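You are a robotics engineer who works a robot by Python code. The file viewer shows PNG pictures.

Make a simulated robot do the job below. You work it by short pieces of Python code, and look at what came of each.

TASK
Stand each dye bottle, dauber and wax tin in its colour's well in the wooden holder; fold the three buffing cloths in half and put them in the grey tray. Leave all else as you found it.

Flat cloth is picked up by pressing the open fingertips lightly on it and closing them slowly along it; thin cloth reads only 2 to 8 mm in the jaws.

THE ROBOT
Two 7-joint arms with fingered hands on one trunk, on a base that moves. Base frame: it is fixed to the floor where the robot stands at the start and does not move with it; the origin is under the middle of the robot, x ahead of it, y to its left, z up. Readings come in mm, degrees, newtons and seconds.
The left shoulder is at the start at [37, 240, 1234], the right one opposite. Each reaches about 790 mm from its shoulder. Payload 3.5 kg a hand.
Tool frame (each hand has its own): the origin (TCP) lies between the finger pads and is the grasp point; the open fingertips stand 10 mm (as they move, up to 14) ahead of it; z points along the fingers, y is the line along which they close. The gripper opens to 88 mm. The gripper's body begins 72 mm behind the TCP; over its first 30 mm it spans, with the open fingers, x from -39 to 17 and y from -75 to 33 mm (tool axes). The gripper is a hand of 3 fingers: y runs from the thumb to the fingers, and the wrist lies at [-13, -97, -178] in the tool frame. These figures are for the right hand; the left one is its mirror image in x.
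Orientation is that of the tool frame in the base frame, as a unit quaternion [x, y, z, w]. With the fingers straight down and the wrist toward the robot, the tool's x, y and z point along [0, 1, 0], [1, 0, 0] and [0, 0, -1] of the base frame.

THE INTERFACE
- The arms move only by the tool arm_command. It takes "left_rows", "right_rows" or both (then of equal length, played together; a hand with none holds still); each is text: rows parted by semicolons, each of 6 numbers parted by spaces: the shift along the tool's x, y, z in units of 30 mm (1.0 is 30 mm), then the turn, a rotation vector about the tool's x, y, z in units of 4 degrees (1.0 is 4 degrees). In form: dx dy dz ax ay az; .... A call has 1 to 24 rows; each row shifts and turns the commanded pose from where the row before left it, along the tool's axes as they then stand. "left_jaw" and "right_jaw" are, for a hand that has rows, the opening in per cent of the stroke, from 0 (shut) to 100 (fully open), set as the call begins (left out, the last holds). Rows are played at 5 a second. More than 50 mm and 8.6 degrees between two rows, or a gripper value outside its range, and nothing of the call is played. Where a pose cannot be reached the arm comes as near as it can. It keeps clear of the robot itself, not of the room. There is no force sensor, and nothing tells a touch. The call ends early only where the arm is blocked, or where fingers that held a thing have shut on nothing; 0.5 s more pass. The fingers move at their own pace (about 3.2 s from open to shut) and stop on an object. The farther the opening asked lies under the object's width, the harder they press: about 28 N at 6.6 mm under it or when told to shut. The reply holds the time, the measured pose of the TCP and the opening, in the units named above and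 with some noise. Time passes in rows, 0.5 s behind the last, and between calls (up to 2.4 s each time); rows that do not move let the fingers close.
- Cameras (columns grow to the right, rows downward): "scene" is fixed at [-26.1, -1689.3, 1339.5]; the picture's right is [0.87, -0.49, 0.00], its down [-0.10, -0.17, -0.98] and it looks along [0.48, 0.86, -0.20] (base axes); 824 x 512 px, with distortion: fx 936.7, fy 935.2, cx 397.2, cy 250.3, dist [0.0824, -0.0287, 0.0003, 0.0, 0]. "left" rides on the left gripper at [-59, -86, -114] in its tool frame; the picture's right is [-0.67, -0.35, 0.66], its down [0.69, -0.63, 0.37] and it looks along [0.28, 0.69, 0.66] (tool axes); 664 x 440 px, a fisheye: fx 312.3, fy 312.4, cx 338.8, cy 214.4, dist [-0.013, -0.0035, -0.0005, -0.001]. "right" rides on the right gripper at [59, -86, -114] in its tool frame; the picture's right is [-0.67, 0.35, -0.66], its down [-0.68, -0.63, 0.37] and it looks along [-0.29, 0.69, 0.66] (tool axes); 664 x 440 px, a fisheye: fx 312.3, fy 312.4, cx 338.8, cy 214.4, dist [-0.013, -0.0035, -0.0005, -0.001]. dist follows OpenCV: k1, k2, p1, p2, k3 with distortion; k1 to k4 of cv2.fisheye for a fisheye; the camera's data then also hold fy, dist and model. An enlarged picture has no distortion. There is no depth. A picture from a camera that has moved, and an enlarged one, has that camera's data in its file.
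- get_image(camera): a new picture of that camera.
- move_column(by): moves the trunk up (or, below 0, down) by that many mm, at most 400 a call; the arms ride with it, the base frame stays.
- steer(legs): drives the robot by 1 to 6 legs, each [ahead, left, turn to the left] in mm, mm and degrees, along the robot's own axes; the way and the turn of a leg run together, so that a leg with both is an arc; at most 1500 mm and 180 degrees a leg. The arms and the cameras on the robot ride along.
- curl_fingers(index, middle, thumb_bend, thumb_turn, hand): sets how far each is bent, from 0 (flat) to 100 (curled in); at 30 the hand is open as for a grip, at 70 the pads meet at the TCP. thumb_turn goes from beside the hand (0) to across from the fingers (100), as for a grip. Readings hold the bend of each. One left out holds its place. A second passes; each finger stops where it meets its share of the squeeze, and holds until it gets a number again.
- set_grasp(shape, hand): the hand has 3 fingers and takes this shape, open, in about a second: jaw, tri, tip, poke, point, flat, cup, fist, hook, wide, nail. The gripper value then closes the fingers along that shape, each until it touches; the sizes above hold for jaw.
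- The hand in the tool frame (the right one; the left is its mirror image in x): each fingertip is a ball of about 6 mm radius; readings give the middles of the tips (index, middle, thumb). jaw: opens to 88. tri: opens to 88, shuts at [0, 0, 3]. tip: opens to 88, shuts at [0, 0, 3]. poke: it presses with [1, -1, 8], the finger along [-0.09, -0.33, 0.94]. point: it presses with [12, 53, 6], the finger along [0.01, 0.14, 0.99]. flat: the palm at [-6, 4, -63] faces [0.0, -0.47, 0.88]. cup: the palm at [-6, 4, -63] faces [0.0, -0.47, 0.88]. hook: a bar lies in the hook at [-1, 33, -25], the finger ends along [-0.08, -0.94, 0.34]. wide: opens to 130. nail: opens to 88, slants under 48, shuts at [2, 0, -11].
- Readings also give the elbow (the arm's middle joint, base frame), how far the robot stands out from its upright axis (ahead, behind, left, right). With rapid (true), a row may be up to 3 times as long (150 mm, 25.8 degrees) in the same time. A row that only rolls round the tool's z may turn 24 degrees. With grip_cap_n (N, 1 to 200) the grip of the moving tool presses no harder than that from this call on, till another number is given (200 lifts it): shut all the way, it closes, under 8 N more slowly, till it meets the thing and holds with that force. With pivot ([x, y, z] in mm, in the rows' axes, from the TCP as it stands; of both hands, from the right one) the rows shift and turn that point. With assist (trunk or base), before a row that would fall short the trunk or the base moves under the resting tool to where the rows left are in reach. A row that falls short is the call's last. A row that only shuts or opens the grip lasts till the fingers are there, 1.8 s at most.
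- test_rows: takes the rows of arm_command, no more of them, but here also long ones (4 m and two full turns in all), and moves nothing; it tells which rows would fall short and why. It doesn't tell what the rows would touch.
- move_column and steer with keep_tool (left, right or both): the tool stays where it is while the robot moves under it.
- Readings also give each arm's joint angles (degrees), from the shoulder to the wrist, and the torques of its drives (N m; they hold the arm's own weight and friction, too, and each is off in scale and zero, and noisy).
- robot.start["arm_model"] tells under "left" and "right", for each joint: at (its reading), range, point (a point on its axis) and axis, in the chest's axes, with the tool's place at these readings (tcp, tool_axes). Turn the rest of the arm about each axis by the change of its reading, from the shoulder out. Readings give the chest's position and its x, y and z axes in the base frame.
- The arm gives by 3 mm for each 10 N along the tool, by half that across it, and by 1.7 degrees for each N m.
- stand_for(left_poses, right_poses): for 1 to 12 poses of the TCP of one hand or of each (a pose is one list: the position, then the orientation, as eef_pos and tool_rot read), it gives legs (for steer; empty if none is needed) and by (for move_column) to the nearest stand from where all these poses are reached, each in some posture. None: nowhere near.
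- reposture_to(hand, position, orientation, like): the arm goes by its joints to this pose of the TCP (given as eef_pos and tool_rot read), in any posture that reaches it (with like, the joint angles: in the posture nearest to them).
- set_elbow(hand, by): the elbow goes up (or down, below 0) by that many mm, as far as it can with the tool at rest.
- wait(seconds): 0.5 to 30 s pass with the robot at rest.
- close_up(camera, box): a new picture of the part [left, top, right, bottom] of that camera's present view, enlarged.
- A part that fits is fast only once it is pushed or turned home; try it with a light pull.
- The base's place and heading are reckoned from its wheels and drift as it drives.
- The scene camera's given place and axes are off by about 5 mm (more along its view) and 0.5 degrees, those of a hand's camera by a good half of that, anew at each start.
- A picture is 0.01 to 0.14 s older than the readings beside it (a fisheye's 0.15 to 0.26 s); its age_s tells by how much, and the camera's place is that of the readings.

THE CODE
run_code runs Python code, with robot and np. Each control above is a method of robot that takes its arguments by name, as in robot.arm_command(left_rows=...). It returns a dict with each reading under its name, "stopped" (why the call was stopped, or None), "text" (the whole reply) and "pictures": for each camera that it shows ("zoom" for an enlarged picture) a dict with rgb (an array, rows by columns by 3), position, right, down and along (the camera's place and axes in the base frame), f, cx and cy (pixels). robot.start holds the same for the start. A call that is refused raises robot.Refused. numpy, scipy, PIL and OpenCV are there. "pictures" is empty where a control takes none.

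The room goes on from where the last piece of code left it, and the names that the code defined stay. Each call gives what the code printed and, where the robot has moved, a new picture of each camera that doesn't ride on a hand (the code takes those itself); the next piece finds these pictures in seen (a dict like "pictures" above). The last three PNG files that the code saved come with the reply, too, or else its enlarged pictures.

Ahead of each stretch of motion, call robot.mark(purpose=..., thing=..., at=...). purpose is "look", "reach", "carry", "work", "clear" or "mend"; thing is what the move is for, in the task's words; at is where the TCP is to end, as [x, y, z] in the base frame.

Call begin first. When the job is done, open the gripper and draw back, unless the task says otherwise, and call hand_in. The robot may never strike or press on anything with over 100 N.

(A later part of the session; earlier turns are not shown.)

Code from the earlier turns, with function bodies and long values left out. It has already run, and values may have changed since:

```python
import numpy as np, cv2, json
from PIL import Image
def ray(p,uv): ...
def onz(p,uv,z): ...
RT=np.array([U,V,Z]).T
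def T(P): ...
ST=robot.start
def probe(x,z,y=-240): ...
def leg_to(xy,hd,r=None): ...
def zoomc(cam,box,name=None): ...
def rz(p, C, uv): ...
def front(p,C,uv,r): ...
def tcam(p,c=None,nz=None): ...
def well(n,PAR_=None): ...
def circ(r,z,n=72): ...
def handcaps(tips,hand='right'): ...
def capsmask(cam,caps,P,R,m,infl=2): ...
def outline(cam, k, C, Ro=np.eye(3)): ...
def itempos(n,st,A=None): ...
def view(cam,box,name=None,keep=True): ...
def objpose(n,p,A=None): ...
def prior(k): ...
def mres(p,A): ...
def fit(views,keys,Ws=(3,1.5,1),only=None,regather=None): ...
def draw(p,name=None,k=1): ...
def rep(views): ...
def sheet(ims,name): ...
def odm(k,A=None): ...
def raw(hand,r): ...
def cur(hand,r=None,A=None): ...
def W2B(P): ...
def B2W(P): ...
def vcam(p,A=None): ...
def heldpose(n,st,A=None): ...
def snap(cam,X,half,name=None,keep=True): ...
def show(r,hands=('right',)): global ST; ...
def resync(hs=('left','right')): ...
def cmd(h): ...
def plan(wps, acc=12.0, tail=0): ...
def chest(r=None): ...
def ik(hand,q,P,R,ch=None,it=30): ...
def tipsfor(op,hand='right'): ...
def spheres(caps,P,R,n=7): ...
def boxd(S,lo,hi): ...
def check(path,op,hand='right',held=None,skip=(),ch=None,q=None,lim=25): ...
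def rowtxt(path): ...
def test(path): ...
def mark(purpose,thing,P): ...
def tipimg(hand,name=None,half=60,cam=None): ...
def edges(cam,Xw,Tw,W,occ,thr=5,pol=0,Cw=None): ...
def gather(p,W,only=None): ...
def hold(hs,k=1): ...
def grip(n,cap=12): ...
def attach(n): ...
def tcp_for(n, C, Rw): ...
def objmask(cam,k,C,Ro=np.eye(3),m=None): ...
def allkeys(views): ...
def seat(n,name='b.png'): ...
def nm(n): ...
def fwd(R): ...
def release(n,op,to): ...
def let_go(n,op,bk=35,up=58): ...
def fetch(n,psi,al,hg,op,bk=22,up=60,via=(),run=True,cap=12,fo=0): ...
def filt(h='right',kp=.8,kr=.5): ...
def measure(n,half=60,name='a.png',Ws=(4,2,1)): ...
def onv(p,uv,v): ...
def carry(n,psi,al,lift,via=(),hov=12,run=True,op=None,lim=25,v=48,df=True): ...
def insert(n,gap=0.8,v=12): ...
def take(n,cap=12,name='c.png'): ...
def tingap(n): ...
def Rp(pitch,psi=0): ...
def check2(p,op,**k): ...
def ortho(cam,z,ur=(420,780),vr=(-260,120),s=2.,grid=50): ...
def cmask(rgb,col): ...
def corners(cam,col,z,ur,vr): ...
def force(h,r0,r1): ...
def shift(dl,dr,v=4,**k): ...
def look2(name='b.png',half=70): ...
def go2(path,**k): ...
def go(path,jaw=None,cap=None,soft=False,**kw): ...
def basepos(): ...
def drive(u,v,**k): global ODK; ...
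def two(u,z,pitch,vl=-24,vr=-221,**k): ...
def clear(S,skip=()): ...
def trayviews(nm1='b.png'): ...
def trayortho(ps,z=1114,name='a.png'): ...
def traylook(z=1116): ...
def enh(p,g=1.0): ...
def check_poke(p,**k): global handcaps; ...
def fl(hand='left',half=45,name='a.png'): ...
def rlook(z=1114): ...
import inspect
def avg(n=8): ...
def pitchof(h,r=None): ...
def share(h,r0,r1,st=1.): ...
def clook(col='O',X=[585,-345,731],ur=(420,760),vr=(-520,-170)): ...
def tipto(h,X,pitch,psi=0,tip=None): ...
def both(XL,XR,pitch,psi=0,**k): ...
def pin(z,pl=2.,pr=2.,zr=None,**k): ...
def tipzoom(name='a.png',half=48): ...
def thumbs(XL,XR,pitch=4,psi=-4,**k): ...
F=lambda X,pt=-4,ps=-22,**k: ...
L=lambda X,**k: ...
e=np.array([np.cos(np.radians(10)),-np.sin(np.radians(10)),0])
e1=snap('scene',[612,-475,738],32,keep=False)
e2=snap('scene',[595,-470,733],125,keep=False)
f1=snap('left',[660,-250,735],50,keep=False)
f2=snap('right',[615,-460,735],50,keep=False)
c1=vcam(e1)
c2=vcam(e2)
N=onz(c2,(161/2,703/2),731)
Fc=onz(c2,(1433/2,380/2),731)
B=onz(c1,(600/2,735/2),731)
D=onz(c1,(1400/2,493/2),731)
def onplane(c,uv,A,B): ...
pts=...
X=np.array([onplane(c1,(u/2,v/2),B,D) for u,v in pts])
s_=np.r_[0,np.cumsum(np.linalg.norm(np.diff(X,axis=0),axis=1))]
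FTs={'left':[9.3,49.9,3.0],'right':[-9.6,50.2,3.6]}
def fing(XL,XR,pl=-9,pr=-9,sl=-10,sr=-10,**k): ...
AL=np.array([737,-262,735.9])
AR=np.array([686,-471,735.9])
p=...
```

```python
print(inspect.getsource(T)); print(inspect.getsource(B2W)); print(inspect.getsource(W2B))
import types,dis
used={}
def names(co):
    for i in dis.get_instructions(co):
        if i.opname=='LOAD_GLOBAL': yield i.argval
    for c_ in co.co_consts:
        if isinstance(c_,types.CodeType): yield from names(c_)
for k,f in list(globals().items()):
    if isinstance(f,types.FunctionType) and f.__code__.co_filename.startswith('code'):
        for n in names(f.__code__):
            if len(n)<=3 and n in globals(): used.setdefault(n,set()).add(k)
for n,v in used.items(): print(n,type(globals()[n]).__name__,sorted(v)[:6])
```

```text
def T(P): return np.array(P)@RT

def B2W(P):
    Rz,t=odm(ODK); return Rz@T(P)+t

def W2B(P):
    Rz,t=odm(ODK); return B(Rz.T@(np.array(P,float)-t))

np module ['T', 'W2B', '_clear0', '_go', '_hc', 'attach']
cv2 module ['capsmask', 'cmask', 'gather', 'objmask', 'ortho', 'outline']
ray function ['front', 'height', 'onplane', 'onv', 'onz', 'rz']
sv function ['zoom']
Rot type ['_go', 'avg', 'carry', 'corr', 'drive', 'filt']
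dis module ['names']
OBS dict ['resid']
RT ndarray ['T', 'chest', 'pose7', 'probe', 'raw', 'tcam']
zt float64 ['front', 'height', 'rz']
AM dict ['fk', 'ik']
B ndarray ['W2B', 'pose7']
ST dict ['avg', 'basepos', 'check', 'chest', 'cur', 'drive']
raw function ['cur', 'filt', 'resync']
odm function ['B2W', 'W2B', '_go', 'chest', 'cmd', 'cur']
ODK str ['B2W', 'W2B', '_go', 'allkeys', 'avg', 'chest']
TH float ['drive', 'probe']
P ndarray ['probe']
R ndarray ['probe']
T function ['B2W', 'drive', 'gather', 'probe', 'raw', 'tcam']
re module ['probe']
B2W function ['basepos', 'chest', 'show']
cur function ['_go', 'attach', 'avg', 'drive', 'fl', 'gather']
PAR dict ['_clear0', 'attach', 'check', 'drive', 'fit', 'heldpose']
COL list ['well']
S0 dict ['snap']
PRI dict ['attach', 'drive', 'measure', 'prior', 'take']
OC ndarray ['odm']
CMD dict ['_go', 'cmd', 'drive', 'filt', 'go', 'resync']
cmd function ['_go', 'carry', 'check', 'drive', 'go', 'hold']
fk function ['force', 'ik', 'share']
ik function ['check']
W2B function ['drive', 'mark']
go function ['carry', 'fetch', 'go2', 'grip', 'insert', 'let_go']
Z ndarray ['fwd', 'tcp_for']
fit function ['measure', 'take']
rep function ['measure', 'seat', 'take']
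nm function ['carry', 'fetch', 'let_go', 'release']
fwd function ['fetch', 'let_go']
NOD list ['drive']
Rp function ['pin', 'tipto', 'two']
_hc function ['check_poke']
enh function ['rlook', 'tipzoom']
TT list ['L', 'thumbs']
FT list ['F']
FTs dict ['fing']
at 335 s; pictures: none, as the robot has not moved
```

```python
def B(P): return RT@np.array(P,float)
print(W2B(cur('left')[0]),ST['left_eef_pos'])
mark('mend','orange buffing cloth',p['left'][-1][0]); r1=go(p,soft=True)
for h in('left','right'): print(h,cur(h)[0]+cur(h)[1]@np.array(ST[h+'_fingertips'][1]))
clook(ur=(440,790))
```

```text
[734.4 -57.1 740.6] [734.4, -57.1, 740.6]
t 339.2 stopped None chest [ 208.96 -122.18 1233.9 ] bow 3.3 trunk [-309.0, 145.0]
  left P [ 705.79 -251.63  745.1 ] open 87.5 elbow [ 490.   -9. 1080.] q [65.5, -9.9, -90.8, 31.0, 58.9, -42.3, 61.9]
  right P [ 667.04 -454.82  748.1 ] open 85.8 elbow [ 339. -555. 1017.] q [15.5, 44.0, -30.8, 88.5, 43.5, -66.1, 60.8]
   err [ 0.21 -0.78  1.  ] [-0.02 -0.31  0.14] [[-4.7, 49.7, 1.4], [9.8, 51.2, 3.5], [-0.3, -50.0, 0.7]]
   err [-1.35  0.21  0.79] [-0.03 -0.23  0.21] [[4.9, 48.7, 2.1], [-8.7, 50.0, 2.7], [0.4, -50.1, 0.4]]
left [ 755.37 -265.73  736.54]
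right [ 713.85 -471.72  737.8 ]
{'fl': array([ 775.5, -263.5]), 'fr': array([ 713.5, -479.5]), 'nr': array([ 485., -447.]), 'nl': array([ 534., -210.])}
at 339 s; pictures: scene, a.png, b.png
```

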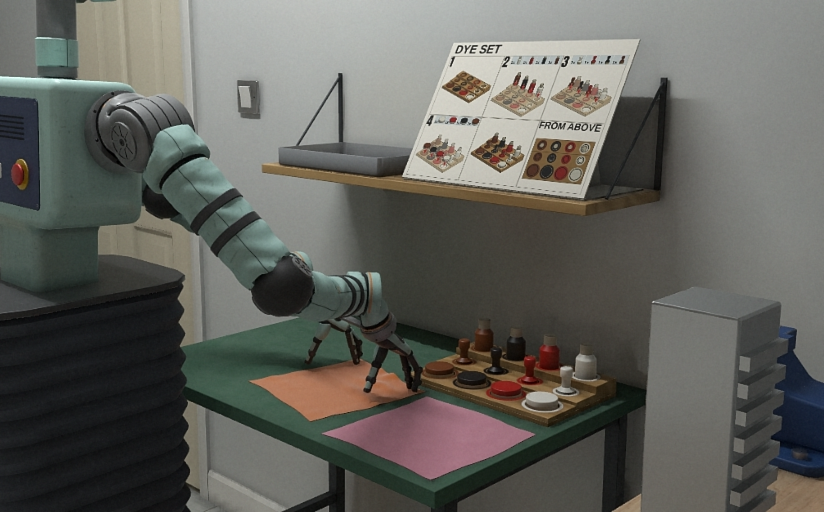

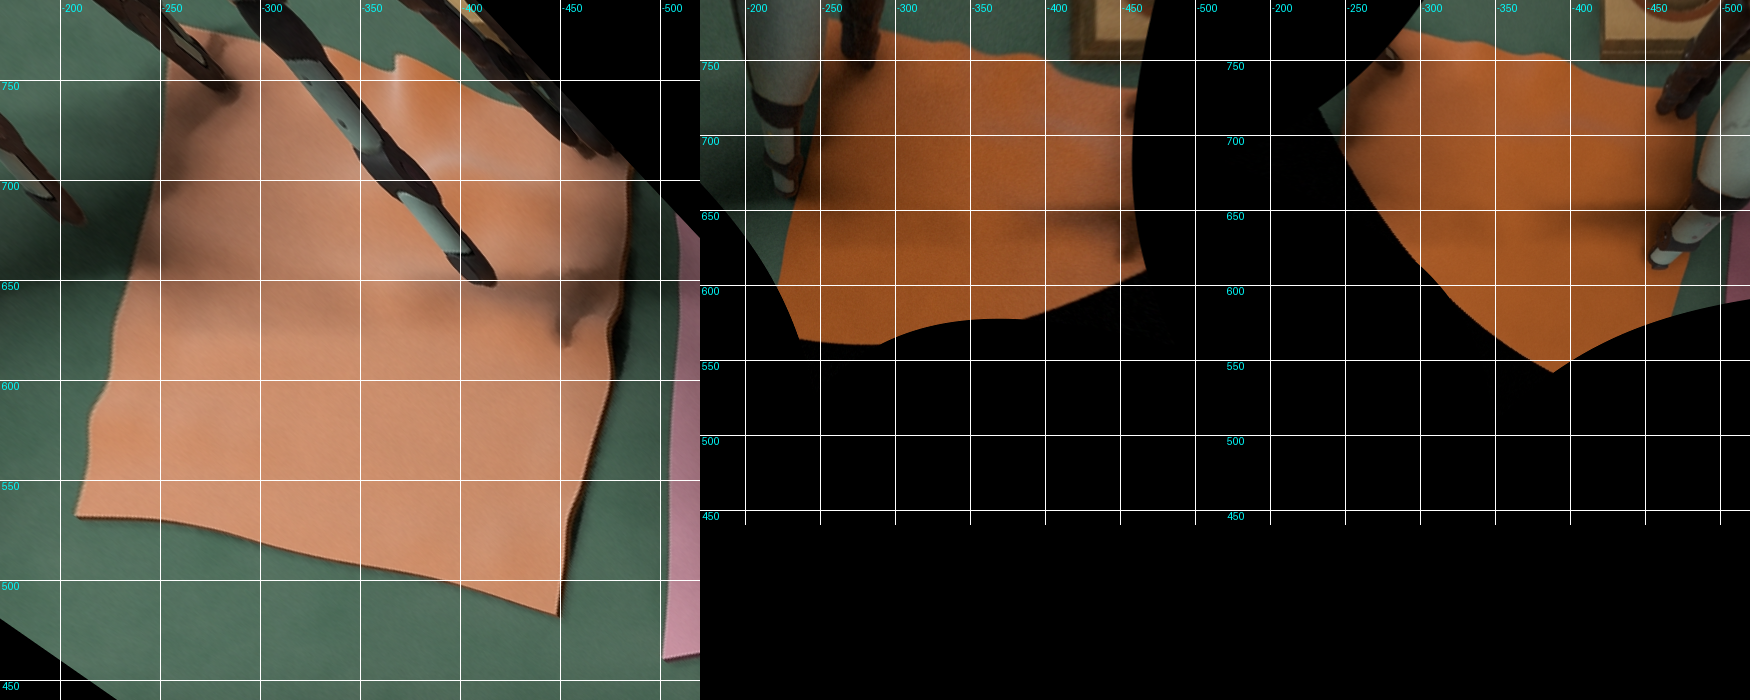

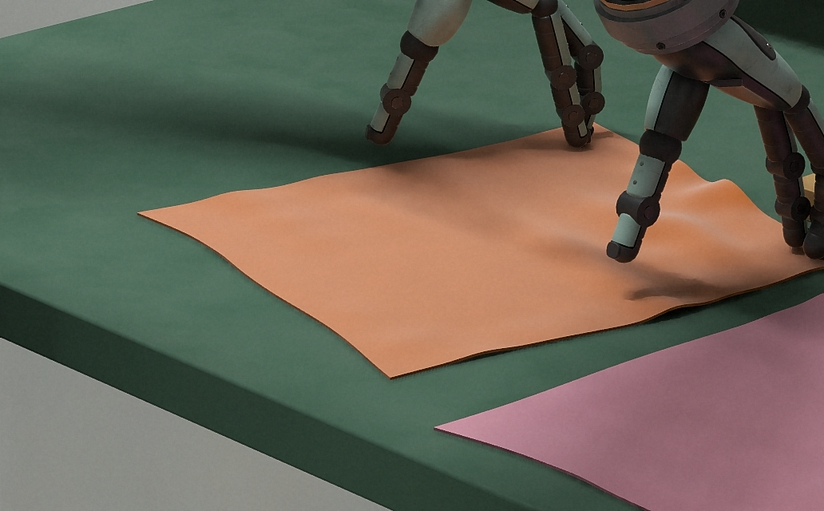

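```python
for h in('left','right'): filt(h,.5,.5)
AL=np.array([680.5,-259,735.9]); AR=np.array([637,-464,735.9])
up={h:(cmd(h)[0]+[-2,0,13],cmd(h)[1]) for h in('left','right')}
p=plan([dict(v=9,b=7,**up),fing(AL+[2,0,11],AR+[2,0,11],-5,-5,v=22,b=6),fing(AL,AR,-5,-5,v=4,ve=1.2),fing(AL-25*e,AR-25*e,-5,-5,v=6)],acc=5)
if check2(p,86,lim=30):
    mark('work','orange buffing cloth',p['left'][-1][0]); r1=go(p,soft=True)
    for h in('left','right'): print(h,cur(h)[0]+cur(h)[1]@np.array(ST[h+'_fingertips'][1]))
    clook(ur=(440,790))
```

```text
left rows 16 ik err 0.2 elbow z [1082, 1085, 1084, 1083, 1080, 1076, 1072, 1069, 1066, 1064, 1062, 1062, 1060, 1059, 1057, 1056] q [ 60.  -4. -93.  61.  45. -74. 112.]
   ['hand-table -2 @12']
right rows 16 ik err 0.2 elbow z [1017, 1019, 1018, 1018, 1017, 1016, 1015, 1015, 1015, 1013, 1012, 1012, 1012, 1013, 1013, 1014] q [ -3.  47. -29. 108.  28. -65.  71.]
   ['hand-table -1 @12', 'hand-holder 21 @1']
TEST every row is in reach
t 343.2 stopped None chest [ 210.97 -122.76 1234.  ] bow 3.4 trunk [-309.0, 145.0]
  left P [ 607.76 -255.18  744.4 ] open 87.5 elbow [ 492.   28. 1059.] q [60.4, -3.7, -93.8, 62.7, 45.4, -74.7, 113.2]
  right P [ 566.82 -441.99  744.3 ] open 85.8 elbow [ 242. -573. 1016.] q [-3.8, 47.0, -28.7, 108.5, 27.9, -64.7, 71.1]
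   err [2.19 0.05 1.16] [ 0.04  0.11 -0.28] [[-4.7, 49.7, 1.4], [8.8, 51.4, 2.0], [-0.3, -50.0, 0.7]]
   err [ 1.71 -0.42  0.44] [ 0.2  -0.35 -0.05] [[4.9, 48.7, 2.1], [-9.0, 51.2, 3.1], [0.4, -50.1, 0.4]]
left [ 659.53 -255.62  737.83]
right [ 615.25 -459.69  736.98]
{'fl': array([ 727., -176.]), 'fr': array([ 705., -488.]), 'nr': array([ 483., -449.]), 'nl': array([ 532.5, -208.5])}
at 343 s; pictures: scene, a.png, b.png
```

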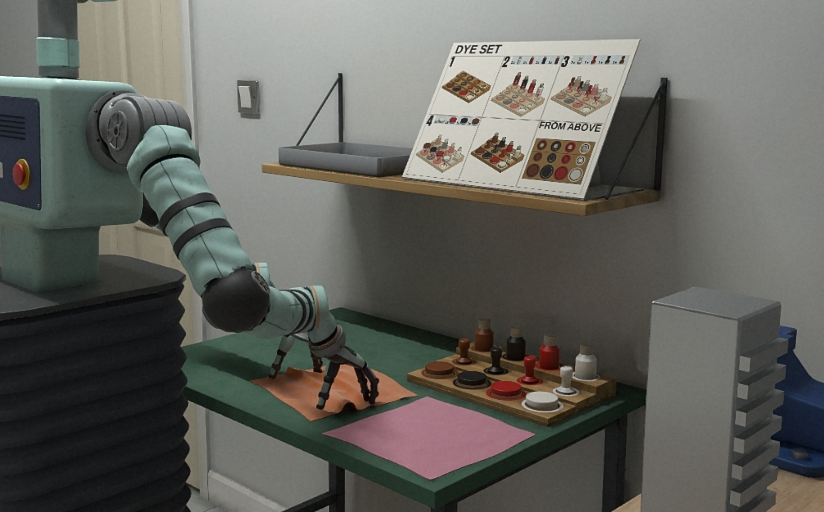

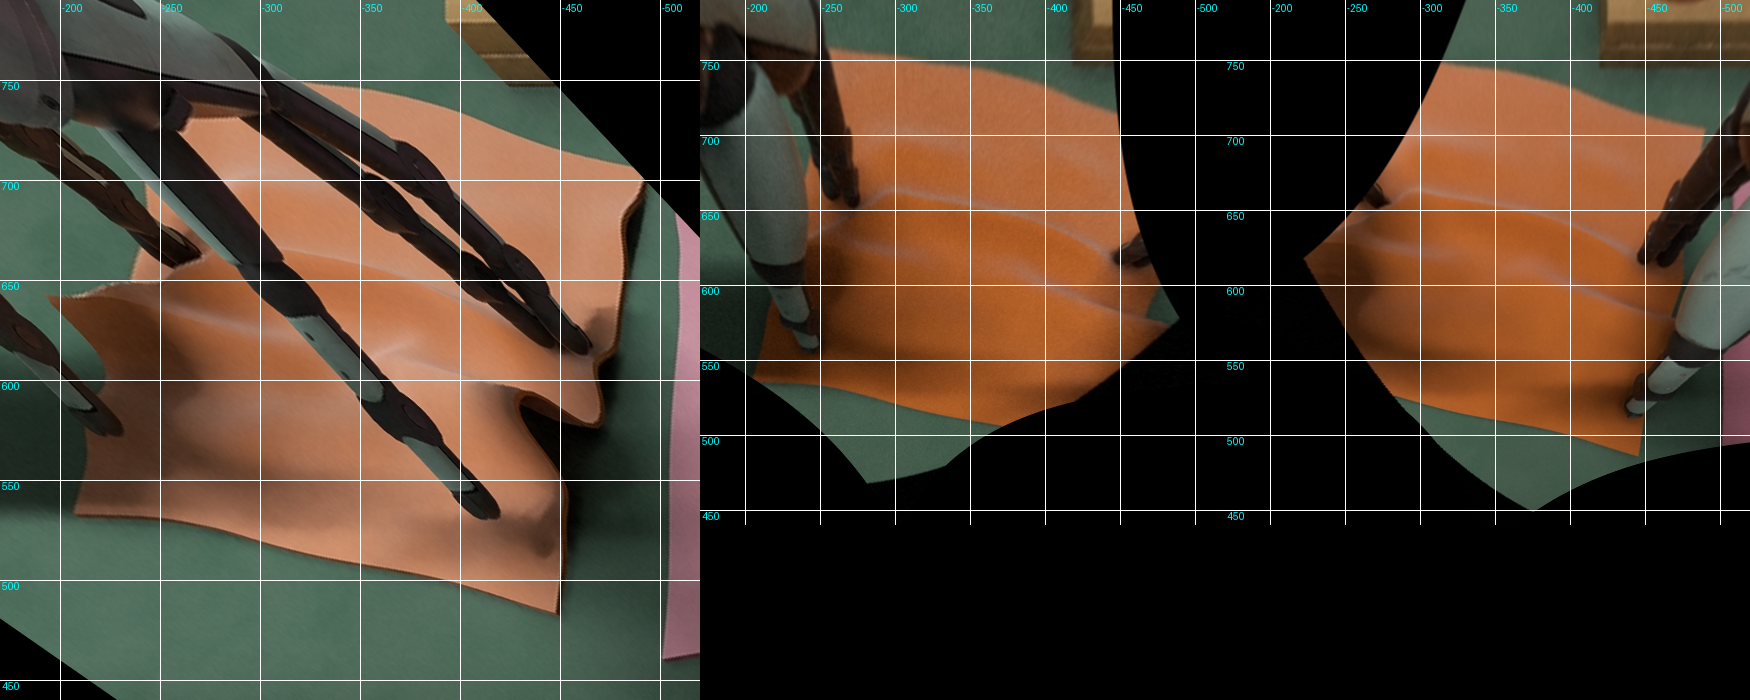

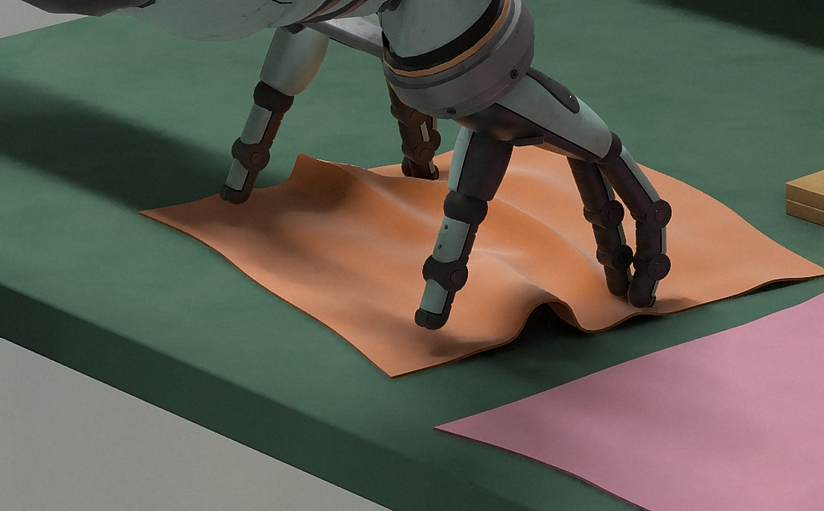

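```python
AL=np.array([659.5,-255.6,735.9])+18*e; AR=np.array([615.3,-459.7,735.9])+21*e+[0,-.5,0]
for h in('left','right'): filt(h,.5,.5)
up={h:(cmd(h)[0]+[1,0,9],cmd(h)[1]) for h in('left','right')}
p=plan([dict(v=7,b=4,**up),fing(AL+[-1,0,8],AR+[-1,0,8],-8,-8,v=12,b=4),fing(AL,AR,-8,-8,v=4,ve=1.2),fing(AL+29*e,AR+30*e,-8,-8,v=7)],acc=5,tail=0)
if check2(p,86,lim=30):
    mark('mend','orange buffing cloth',p['left'][-1][0]); r1=go(p,soft=True)
    for h in('left','right'): print(h,cur(h)[0]+cur(h)[1]@np.array(ST[h+'_fingertips'][1]))
    clook(ur=(440,790))
```

```text
left rows 11 ik err 0.3 elbow z [1060, 1063, 1067, 1068, 1067, 1066, 1067, 1069, 1070, 1071, 1073] q [ 64. -10. -91.  43.  52. -63.  96.]
   ['hand-table -2 @7']
right rows 11 ik err 0.3 elbow z [1016, 1017, 1018, 1018, 1016, 1015, 1015, 1015, 1015, 1015, 1015] q [  7.  46. -30.  98.  39. -67.  66.]
   ['hand-table -1 @6']
TEST every row is in reach
t 346.0 stopped None chest [ 207.75 -122.03 1234.  ] bow 3.2 trunk [-309.0, 145.0]
  left P [ 653.6  -264.82  747.4 ] open 87.1 elbow [ 485.   -6. 1072.] q [63.2, -10.0, -89.4, 43.7, 51.8, -64.1, 96.6]
  right P [ 616.43 -451.18  746.9 ] open 85.8 elbow [ 295. -568. 1016.] q [6.7, 46.1, -29.6, 98.8, 38.6, -67.4, 65.8]
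   err [-2.32 -0.41  1.58] [-0.04 -0.03  0.22] [[-4.7, 49.7, 1.4], [8.9, 48.2, 4.3], [-0.3, -50.0, 0.7]]
   err [-2.3  -0.12  0.45] [-0.27  0.11  0.07] [[4.9, 48.7, 2.1], [-9.0, 51.2, 3.1], [0.4, -50.1, 0.4]]
left [ 701.56 -264.07  736.46]
right [ 664.38 -468.76  736.7 ]
{'fl': array([ 781., -194.]), 'fr': array([ 700. , -489.5]), 'nr': array([ 485.5, -440.5]), 'nl': array([ 551.5, -205. ])}
at 347 s; pictures: scene, a.png, b.png
```

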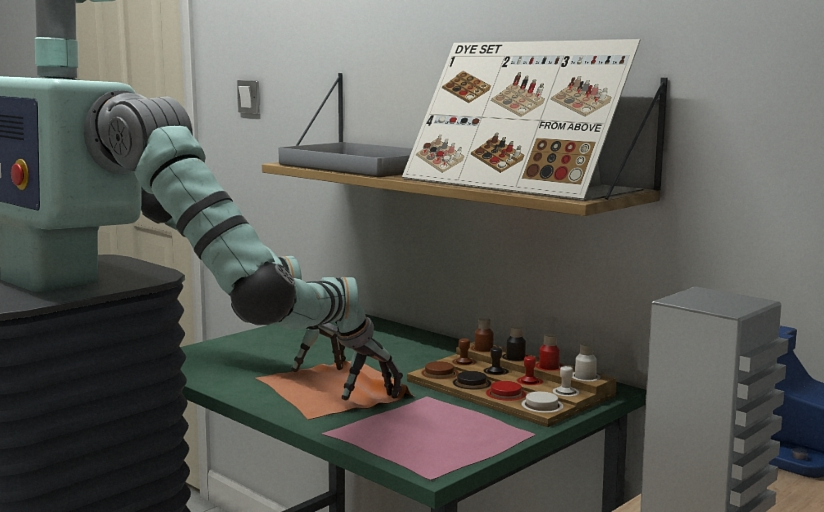

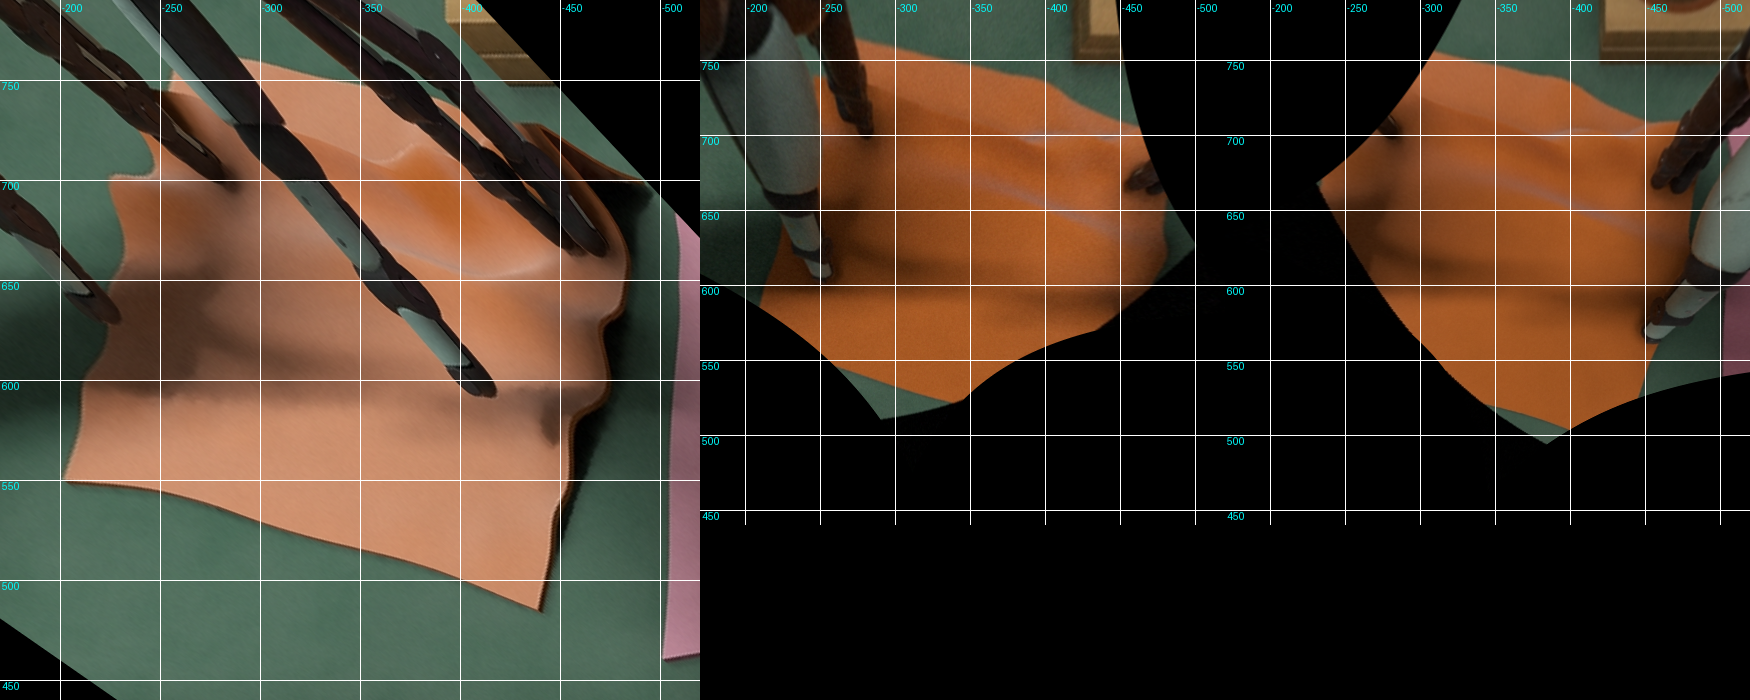

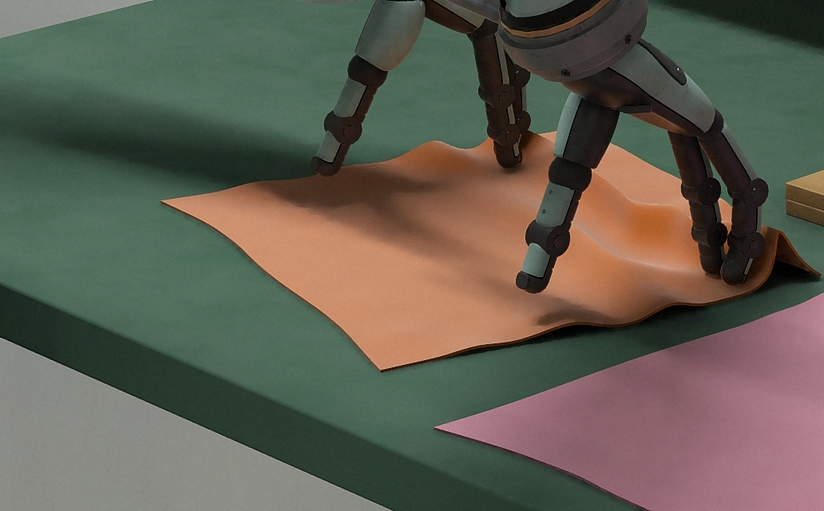

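```python
for h in('left','right'): filt(h,.0,.5)
XL=np.array([701.6,-264.1,735.9]); XR=np.array([664.4,-468.8,735.9]); e=np.array([np.cos(np.radians(13)),-np.sin(np.radians(13)),0])
AL=XL+11*e+[1,5,0]
Z_=np.array([0,0,1.])
way=[(XL+4*Z_,XR),(XL+9*Z_,XR),(XL+(AL-XL)*.5+9*Z_,XR),(AL+8*Z_,XR),(AL+3.5*Z_,XR),(AL,XR),(AL,XR)]+[(AL-d*e,XR-d*e) for d in(3,9,15,21,26,28)]
ws=[fing(a_,b_,-8+3*min(1,i/6),-8+3*min(1,i/6),-10-2*min(1,i/6),-10-2*min(1,i/6)) for i,(a_,b_) in enumerate(way)]
p={h:[w_[h] for w_ in ws] for h in('left','right')}
if check2(p,86,lim=30):
    mark('work','orange buffing cloth',p['left'][-1][0]); r1=go(p,soft=True)
    for h in('left','right'): print(h,cur(h)[0]+cur(h)[1]@np.array(ST[h+'_fingertips'][1]))
    clook(ur=(440,790))
```

```text
left rows 13 ik err 0.2 elbow z [1072, 1074, 1074, 1074, 1072, 1070, 1070, 1069, 1068, 1067, 1065, 1064, 1063] q [ 61.  -5. -92.  54.  46. -67. 104.]
   ['hand-table -2 @7']
right rows 13 ik err 0.1 elbow z [1014, 1013, 1012, 1010, 1009, 1008, 1007, 1007, 1007, 1007, 1007, 1007, 1007] q [  1.  45. -29. 104.  30. -67.  71.]
   ['hand-table -1 @7']
TEST every row is in reach
t 349.7 stopped None chest [ 211.17 -122.82 1234.1 ] bow 3.4 trunk [-309.0, 145.0]
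  left P [ 637.25 -254.1   744.  ] open 83.2 elbow [ 494.   23. 1065.] q [61.9, -4.4, -93.2, 56.5, 45.6, -67.8, 106.2]
  right P [ 590.88 -443.09  744.1 ] open 85.8 elbow [ 260. -564. 1008.] q [-0.2, 44.7, -28.0, 104.8, 29.6, -66.8, 70.9]
   err [ 1.51 -0.01  0.76] [-0.14 -0.35  0.09] [[-4.7, 49.7, 1.4], [8.9, 50.7, 2.8], [-0.3, -50.0, 0.7]]
   err [ 0.37 -0.31  0.24] [ 0.05 -0.23 -0.08] [[4.9, 48.7, 2.1], [-9.0, 51.2, 3.1], [0.4, -50.1, 0.4]]
left [ 688.31 -255.78  737.11]
right [ 638.64 -462.49  736.73]
{'fl': array([ 767.5, -265.5]), 'fr': array([ 697.5, -494. ]), 'nr': array([ 487.5, -436.5]), 'nl': array([ 553., -204.])}
at 350 s; pictures: scene, a.png, b.png
```

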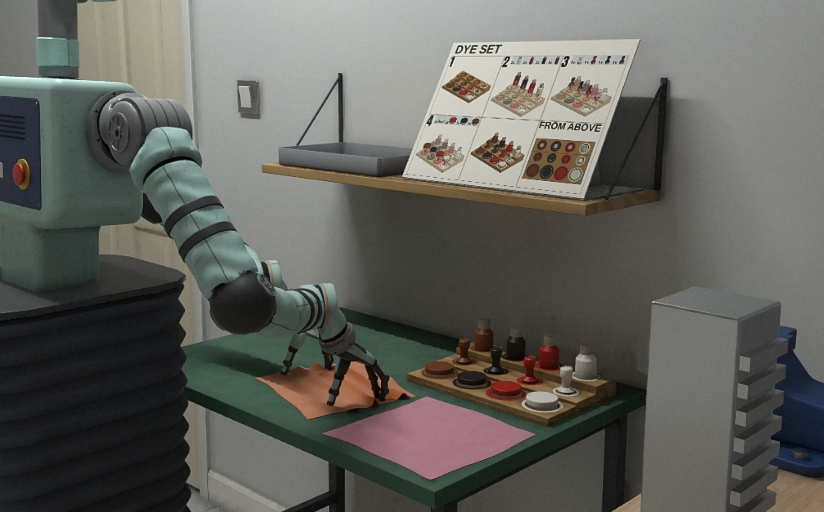

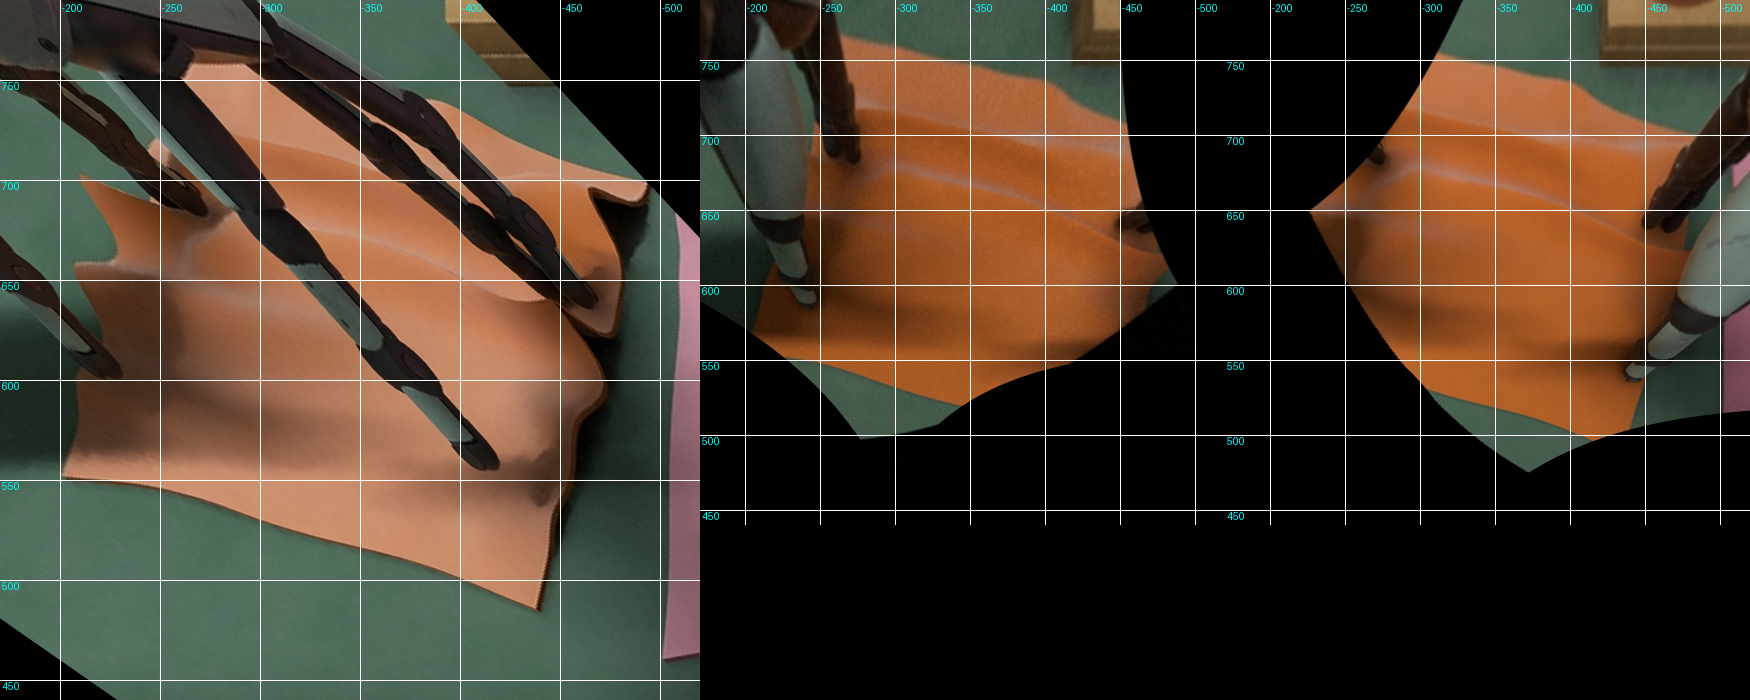

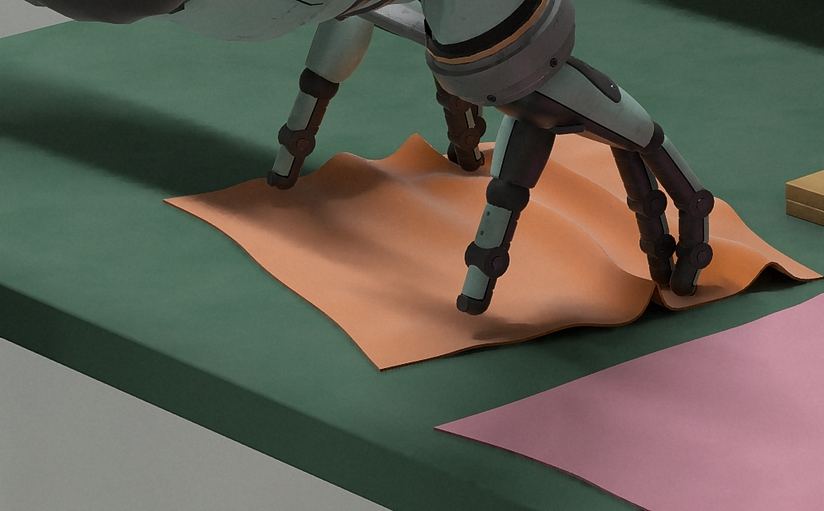

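```python
e1=snap('scene',[665,-240,738],62,keep=False); e2=snap('scene',[615,-468,738],50,keep=False); sheet([enh(e1),enh(e2)],'a.png')
f1=snap('left',[668,-250,735],55,keep=False); f2=snap('right',[615,-460,735],55,keep=False); sheet([enh(f1),enh(f2)],'b.png')
g1=snap('right',[668,-250,735],55,keep=False); g2=snap('left',[615,-460,735],55,keep=False); sheet([enh(g1),enh(g2)],'c.png')
```

```text
at 350 s; pictures: a.png, b.png, c.png
```

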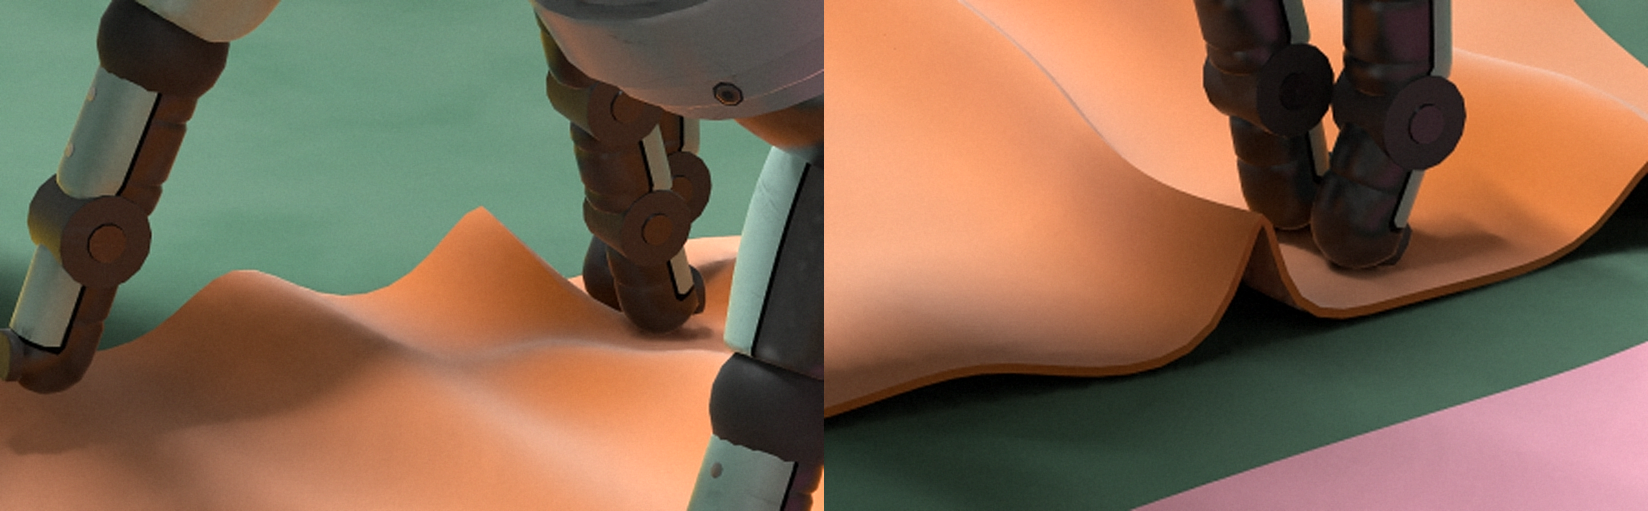

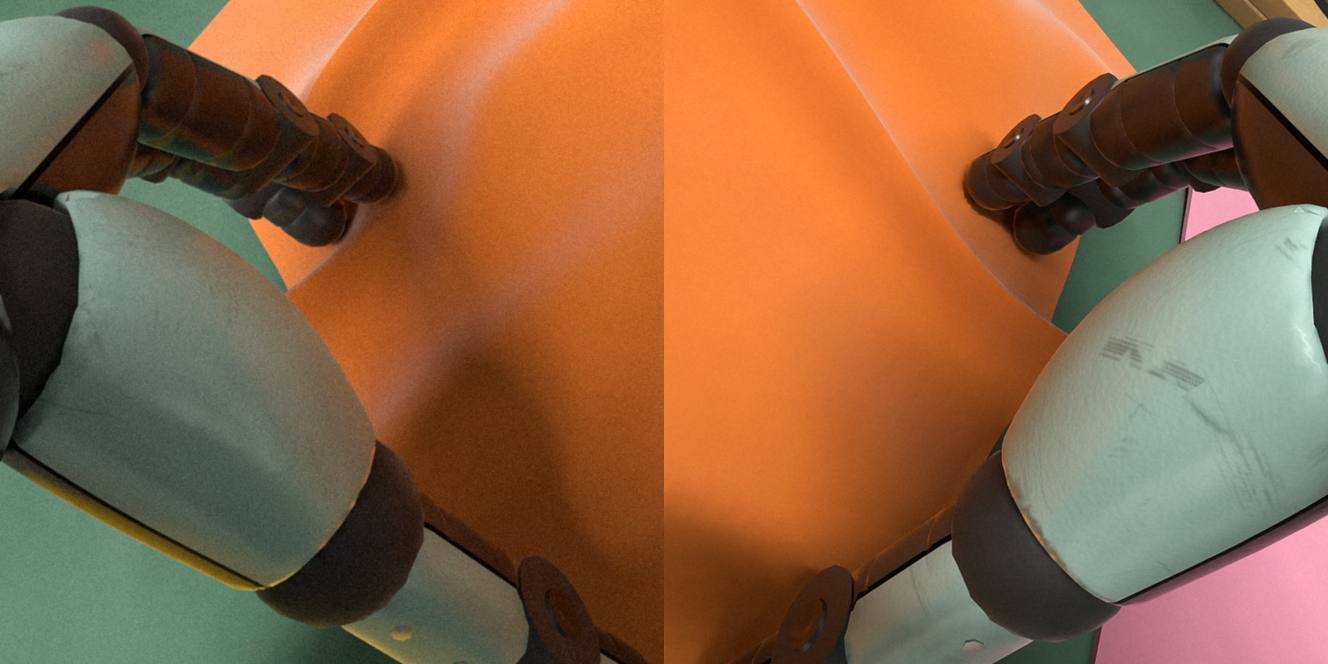

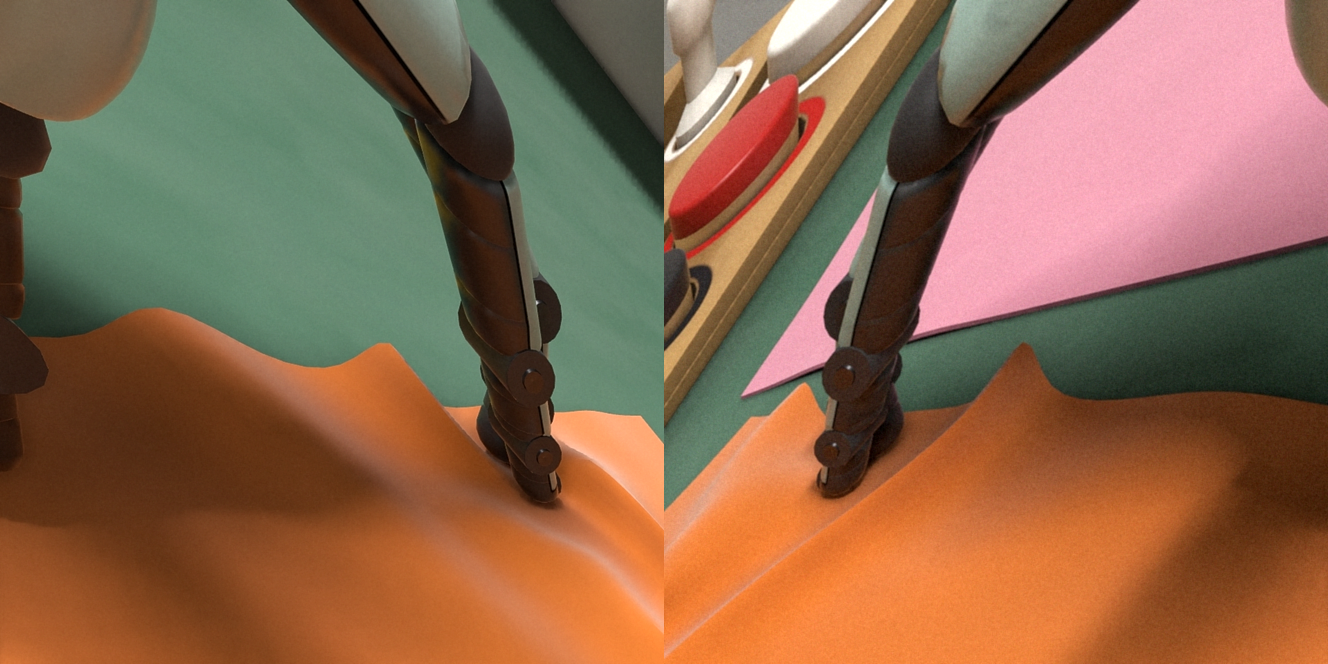

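```python
P_,R_=cmd('left')
p=plan([dict(left=(P_-18*e,R_),v=6)],acc=4)
mark('work','orange buffing cloth',p['left'][-1][0]); r1=go(p,soft=True)
for h in('left','right'): print(h,cur(h)[0]+cur(h)[1]@np.array(ST[h+'_fingertips'][1]))
clook(ur=(440,790))
e1=snap('scene',[650,-240,738],62,keep=False); f1=snap('left',[655,-250,735],55,keep=False); sheet([enh(e1),enh(f1)],'c.png')
```

```text
t 351.2 stopped None chest [ 210.91 -122.64 1234.1 ] bow 3.4 trunk [-309.0, 145.0]
  left P [ 619.26 -249.68  744.6 ] open 86.8 elbow [ 495.   35. 1060.] q [60.6, -2.4, -93.3, 62.4, 44.5, -71.9, 110.0]
   err [1.07 0.36 1.36] [-0.2  -0.25  0.1 ] [[-4.7, 49.7, 1.4], [9.1, 47.4, 4.0], [-0.3, -50.0, 0.7]]
left [ 667.04 -250.48  736.7 ]
right [ 637.33 -461.69  736.51]
{'fl': array([ 769. , -263.5]), 'fr': array([ 700.5, -490. ]), 'nr': array([ 491.5, -441. ]), 'nl': array([ 551.5, -202.5])}
at 351 s; pictures: scene, a.png, b.png, c.png
```

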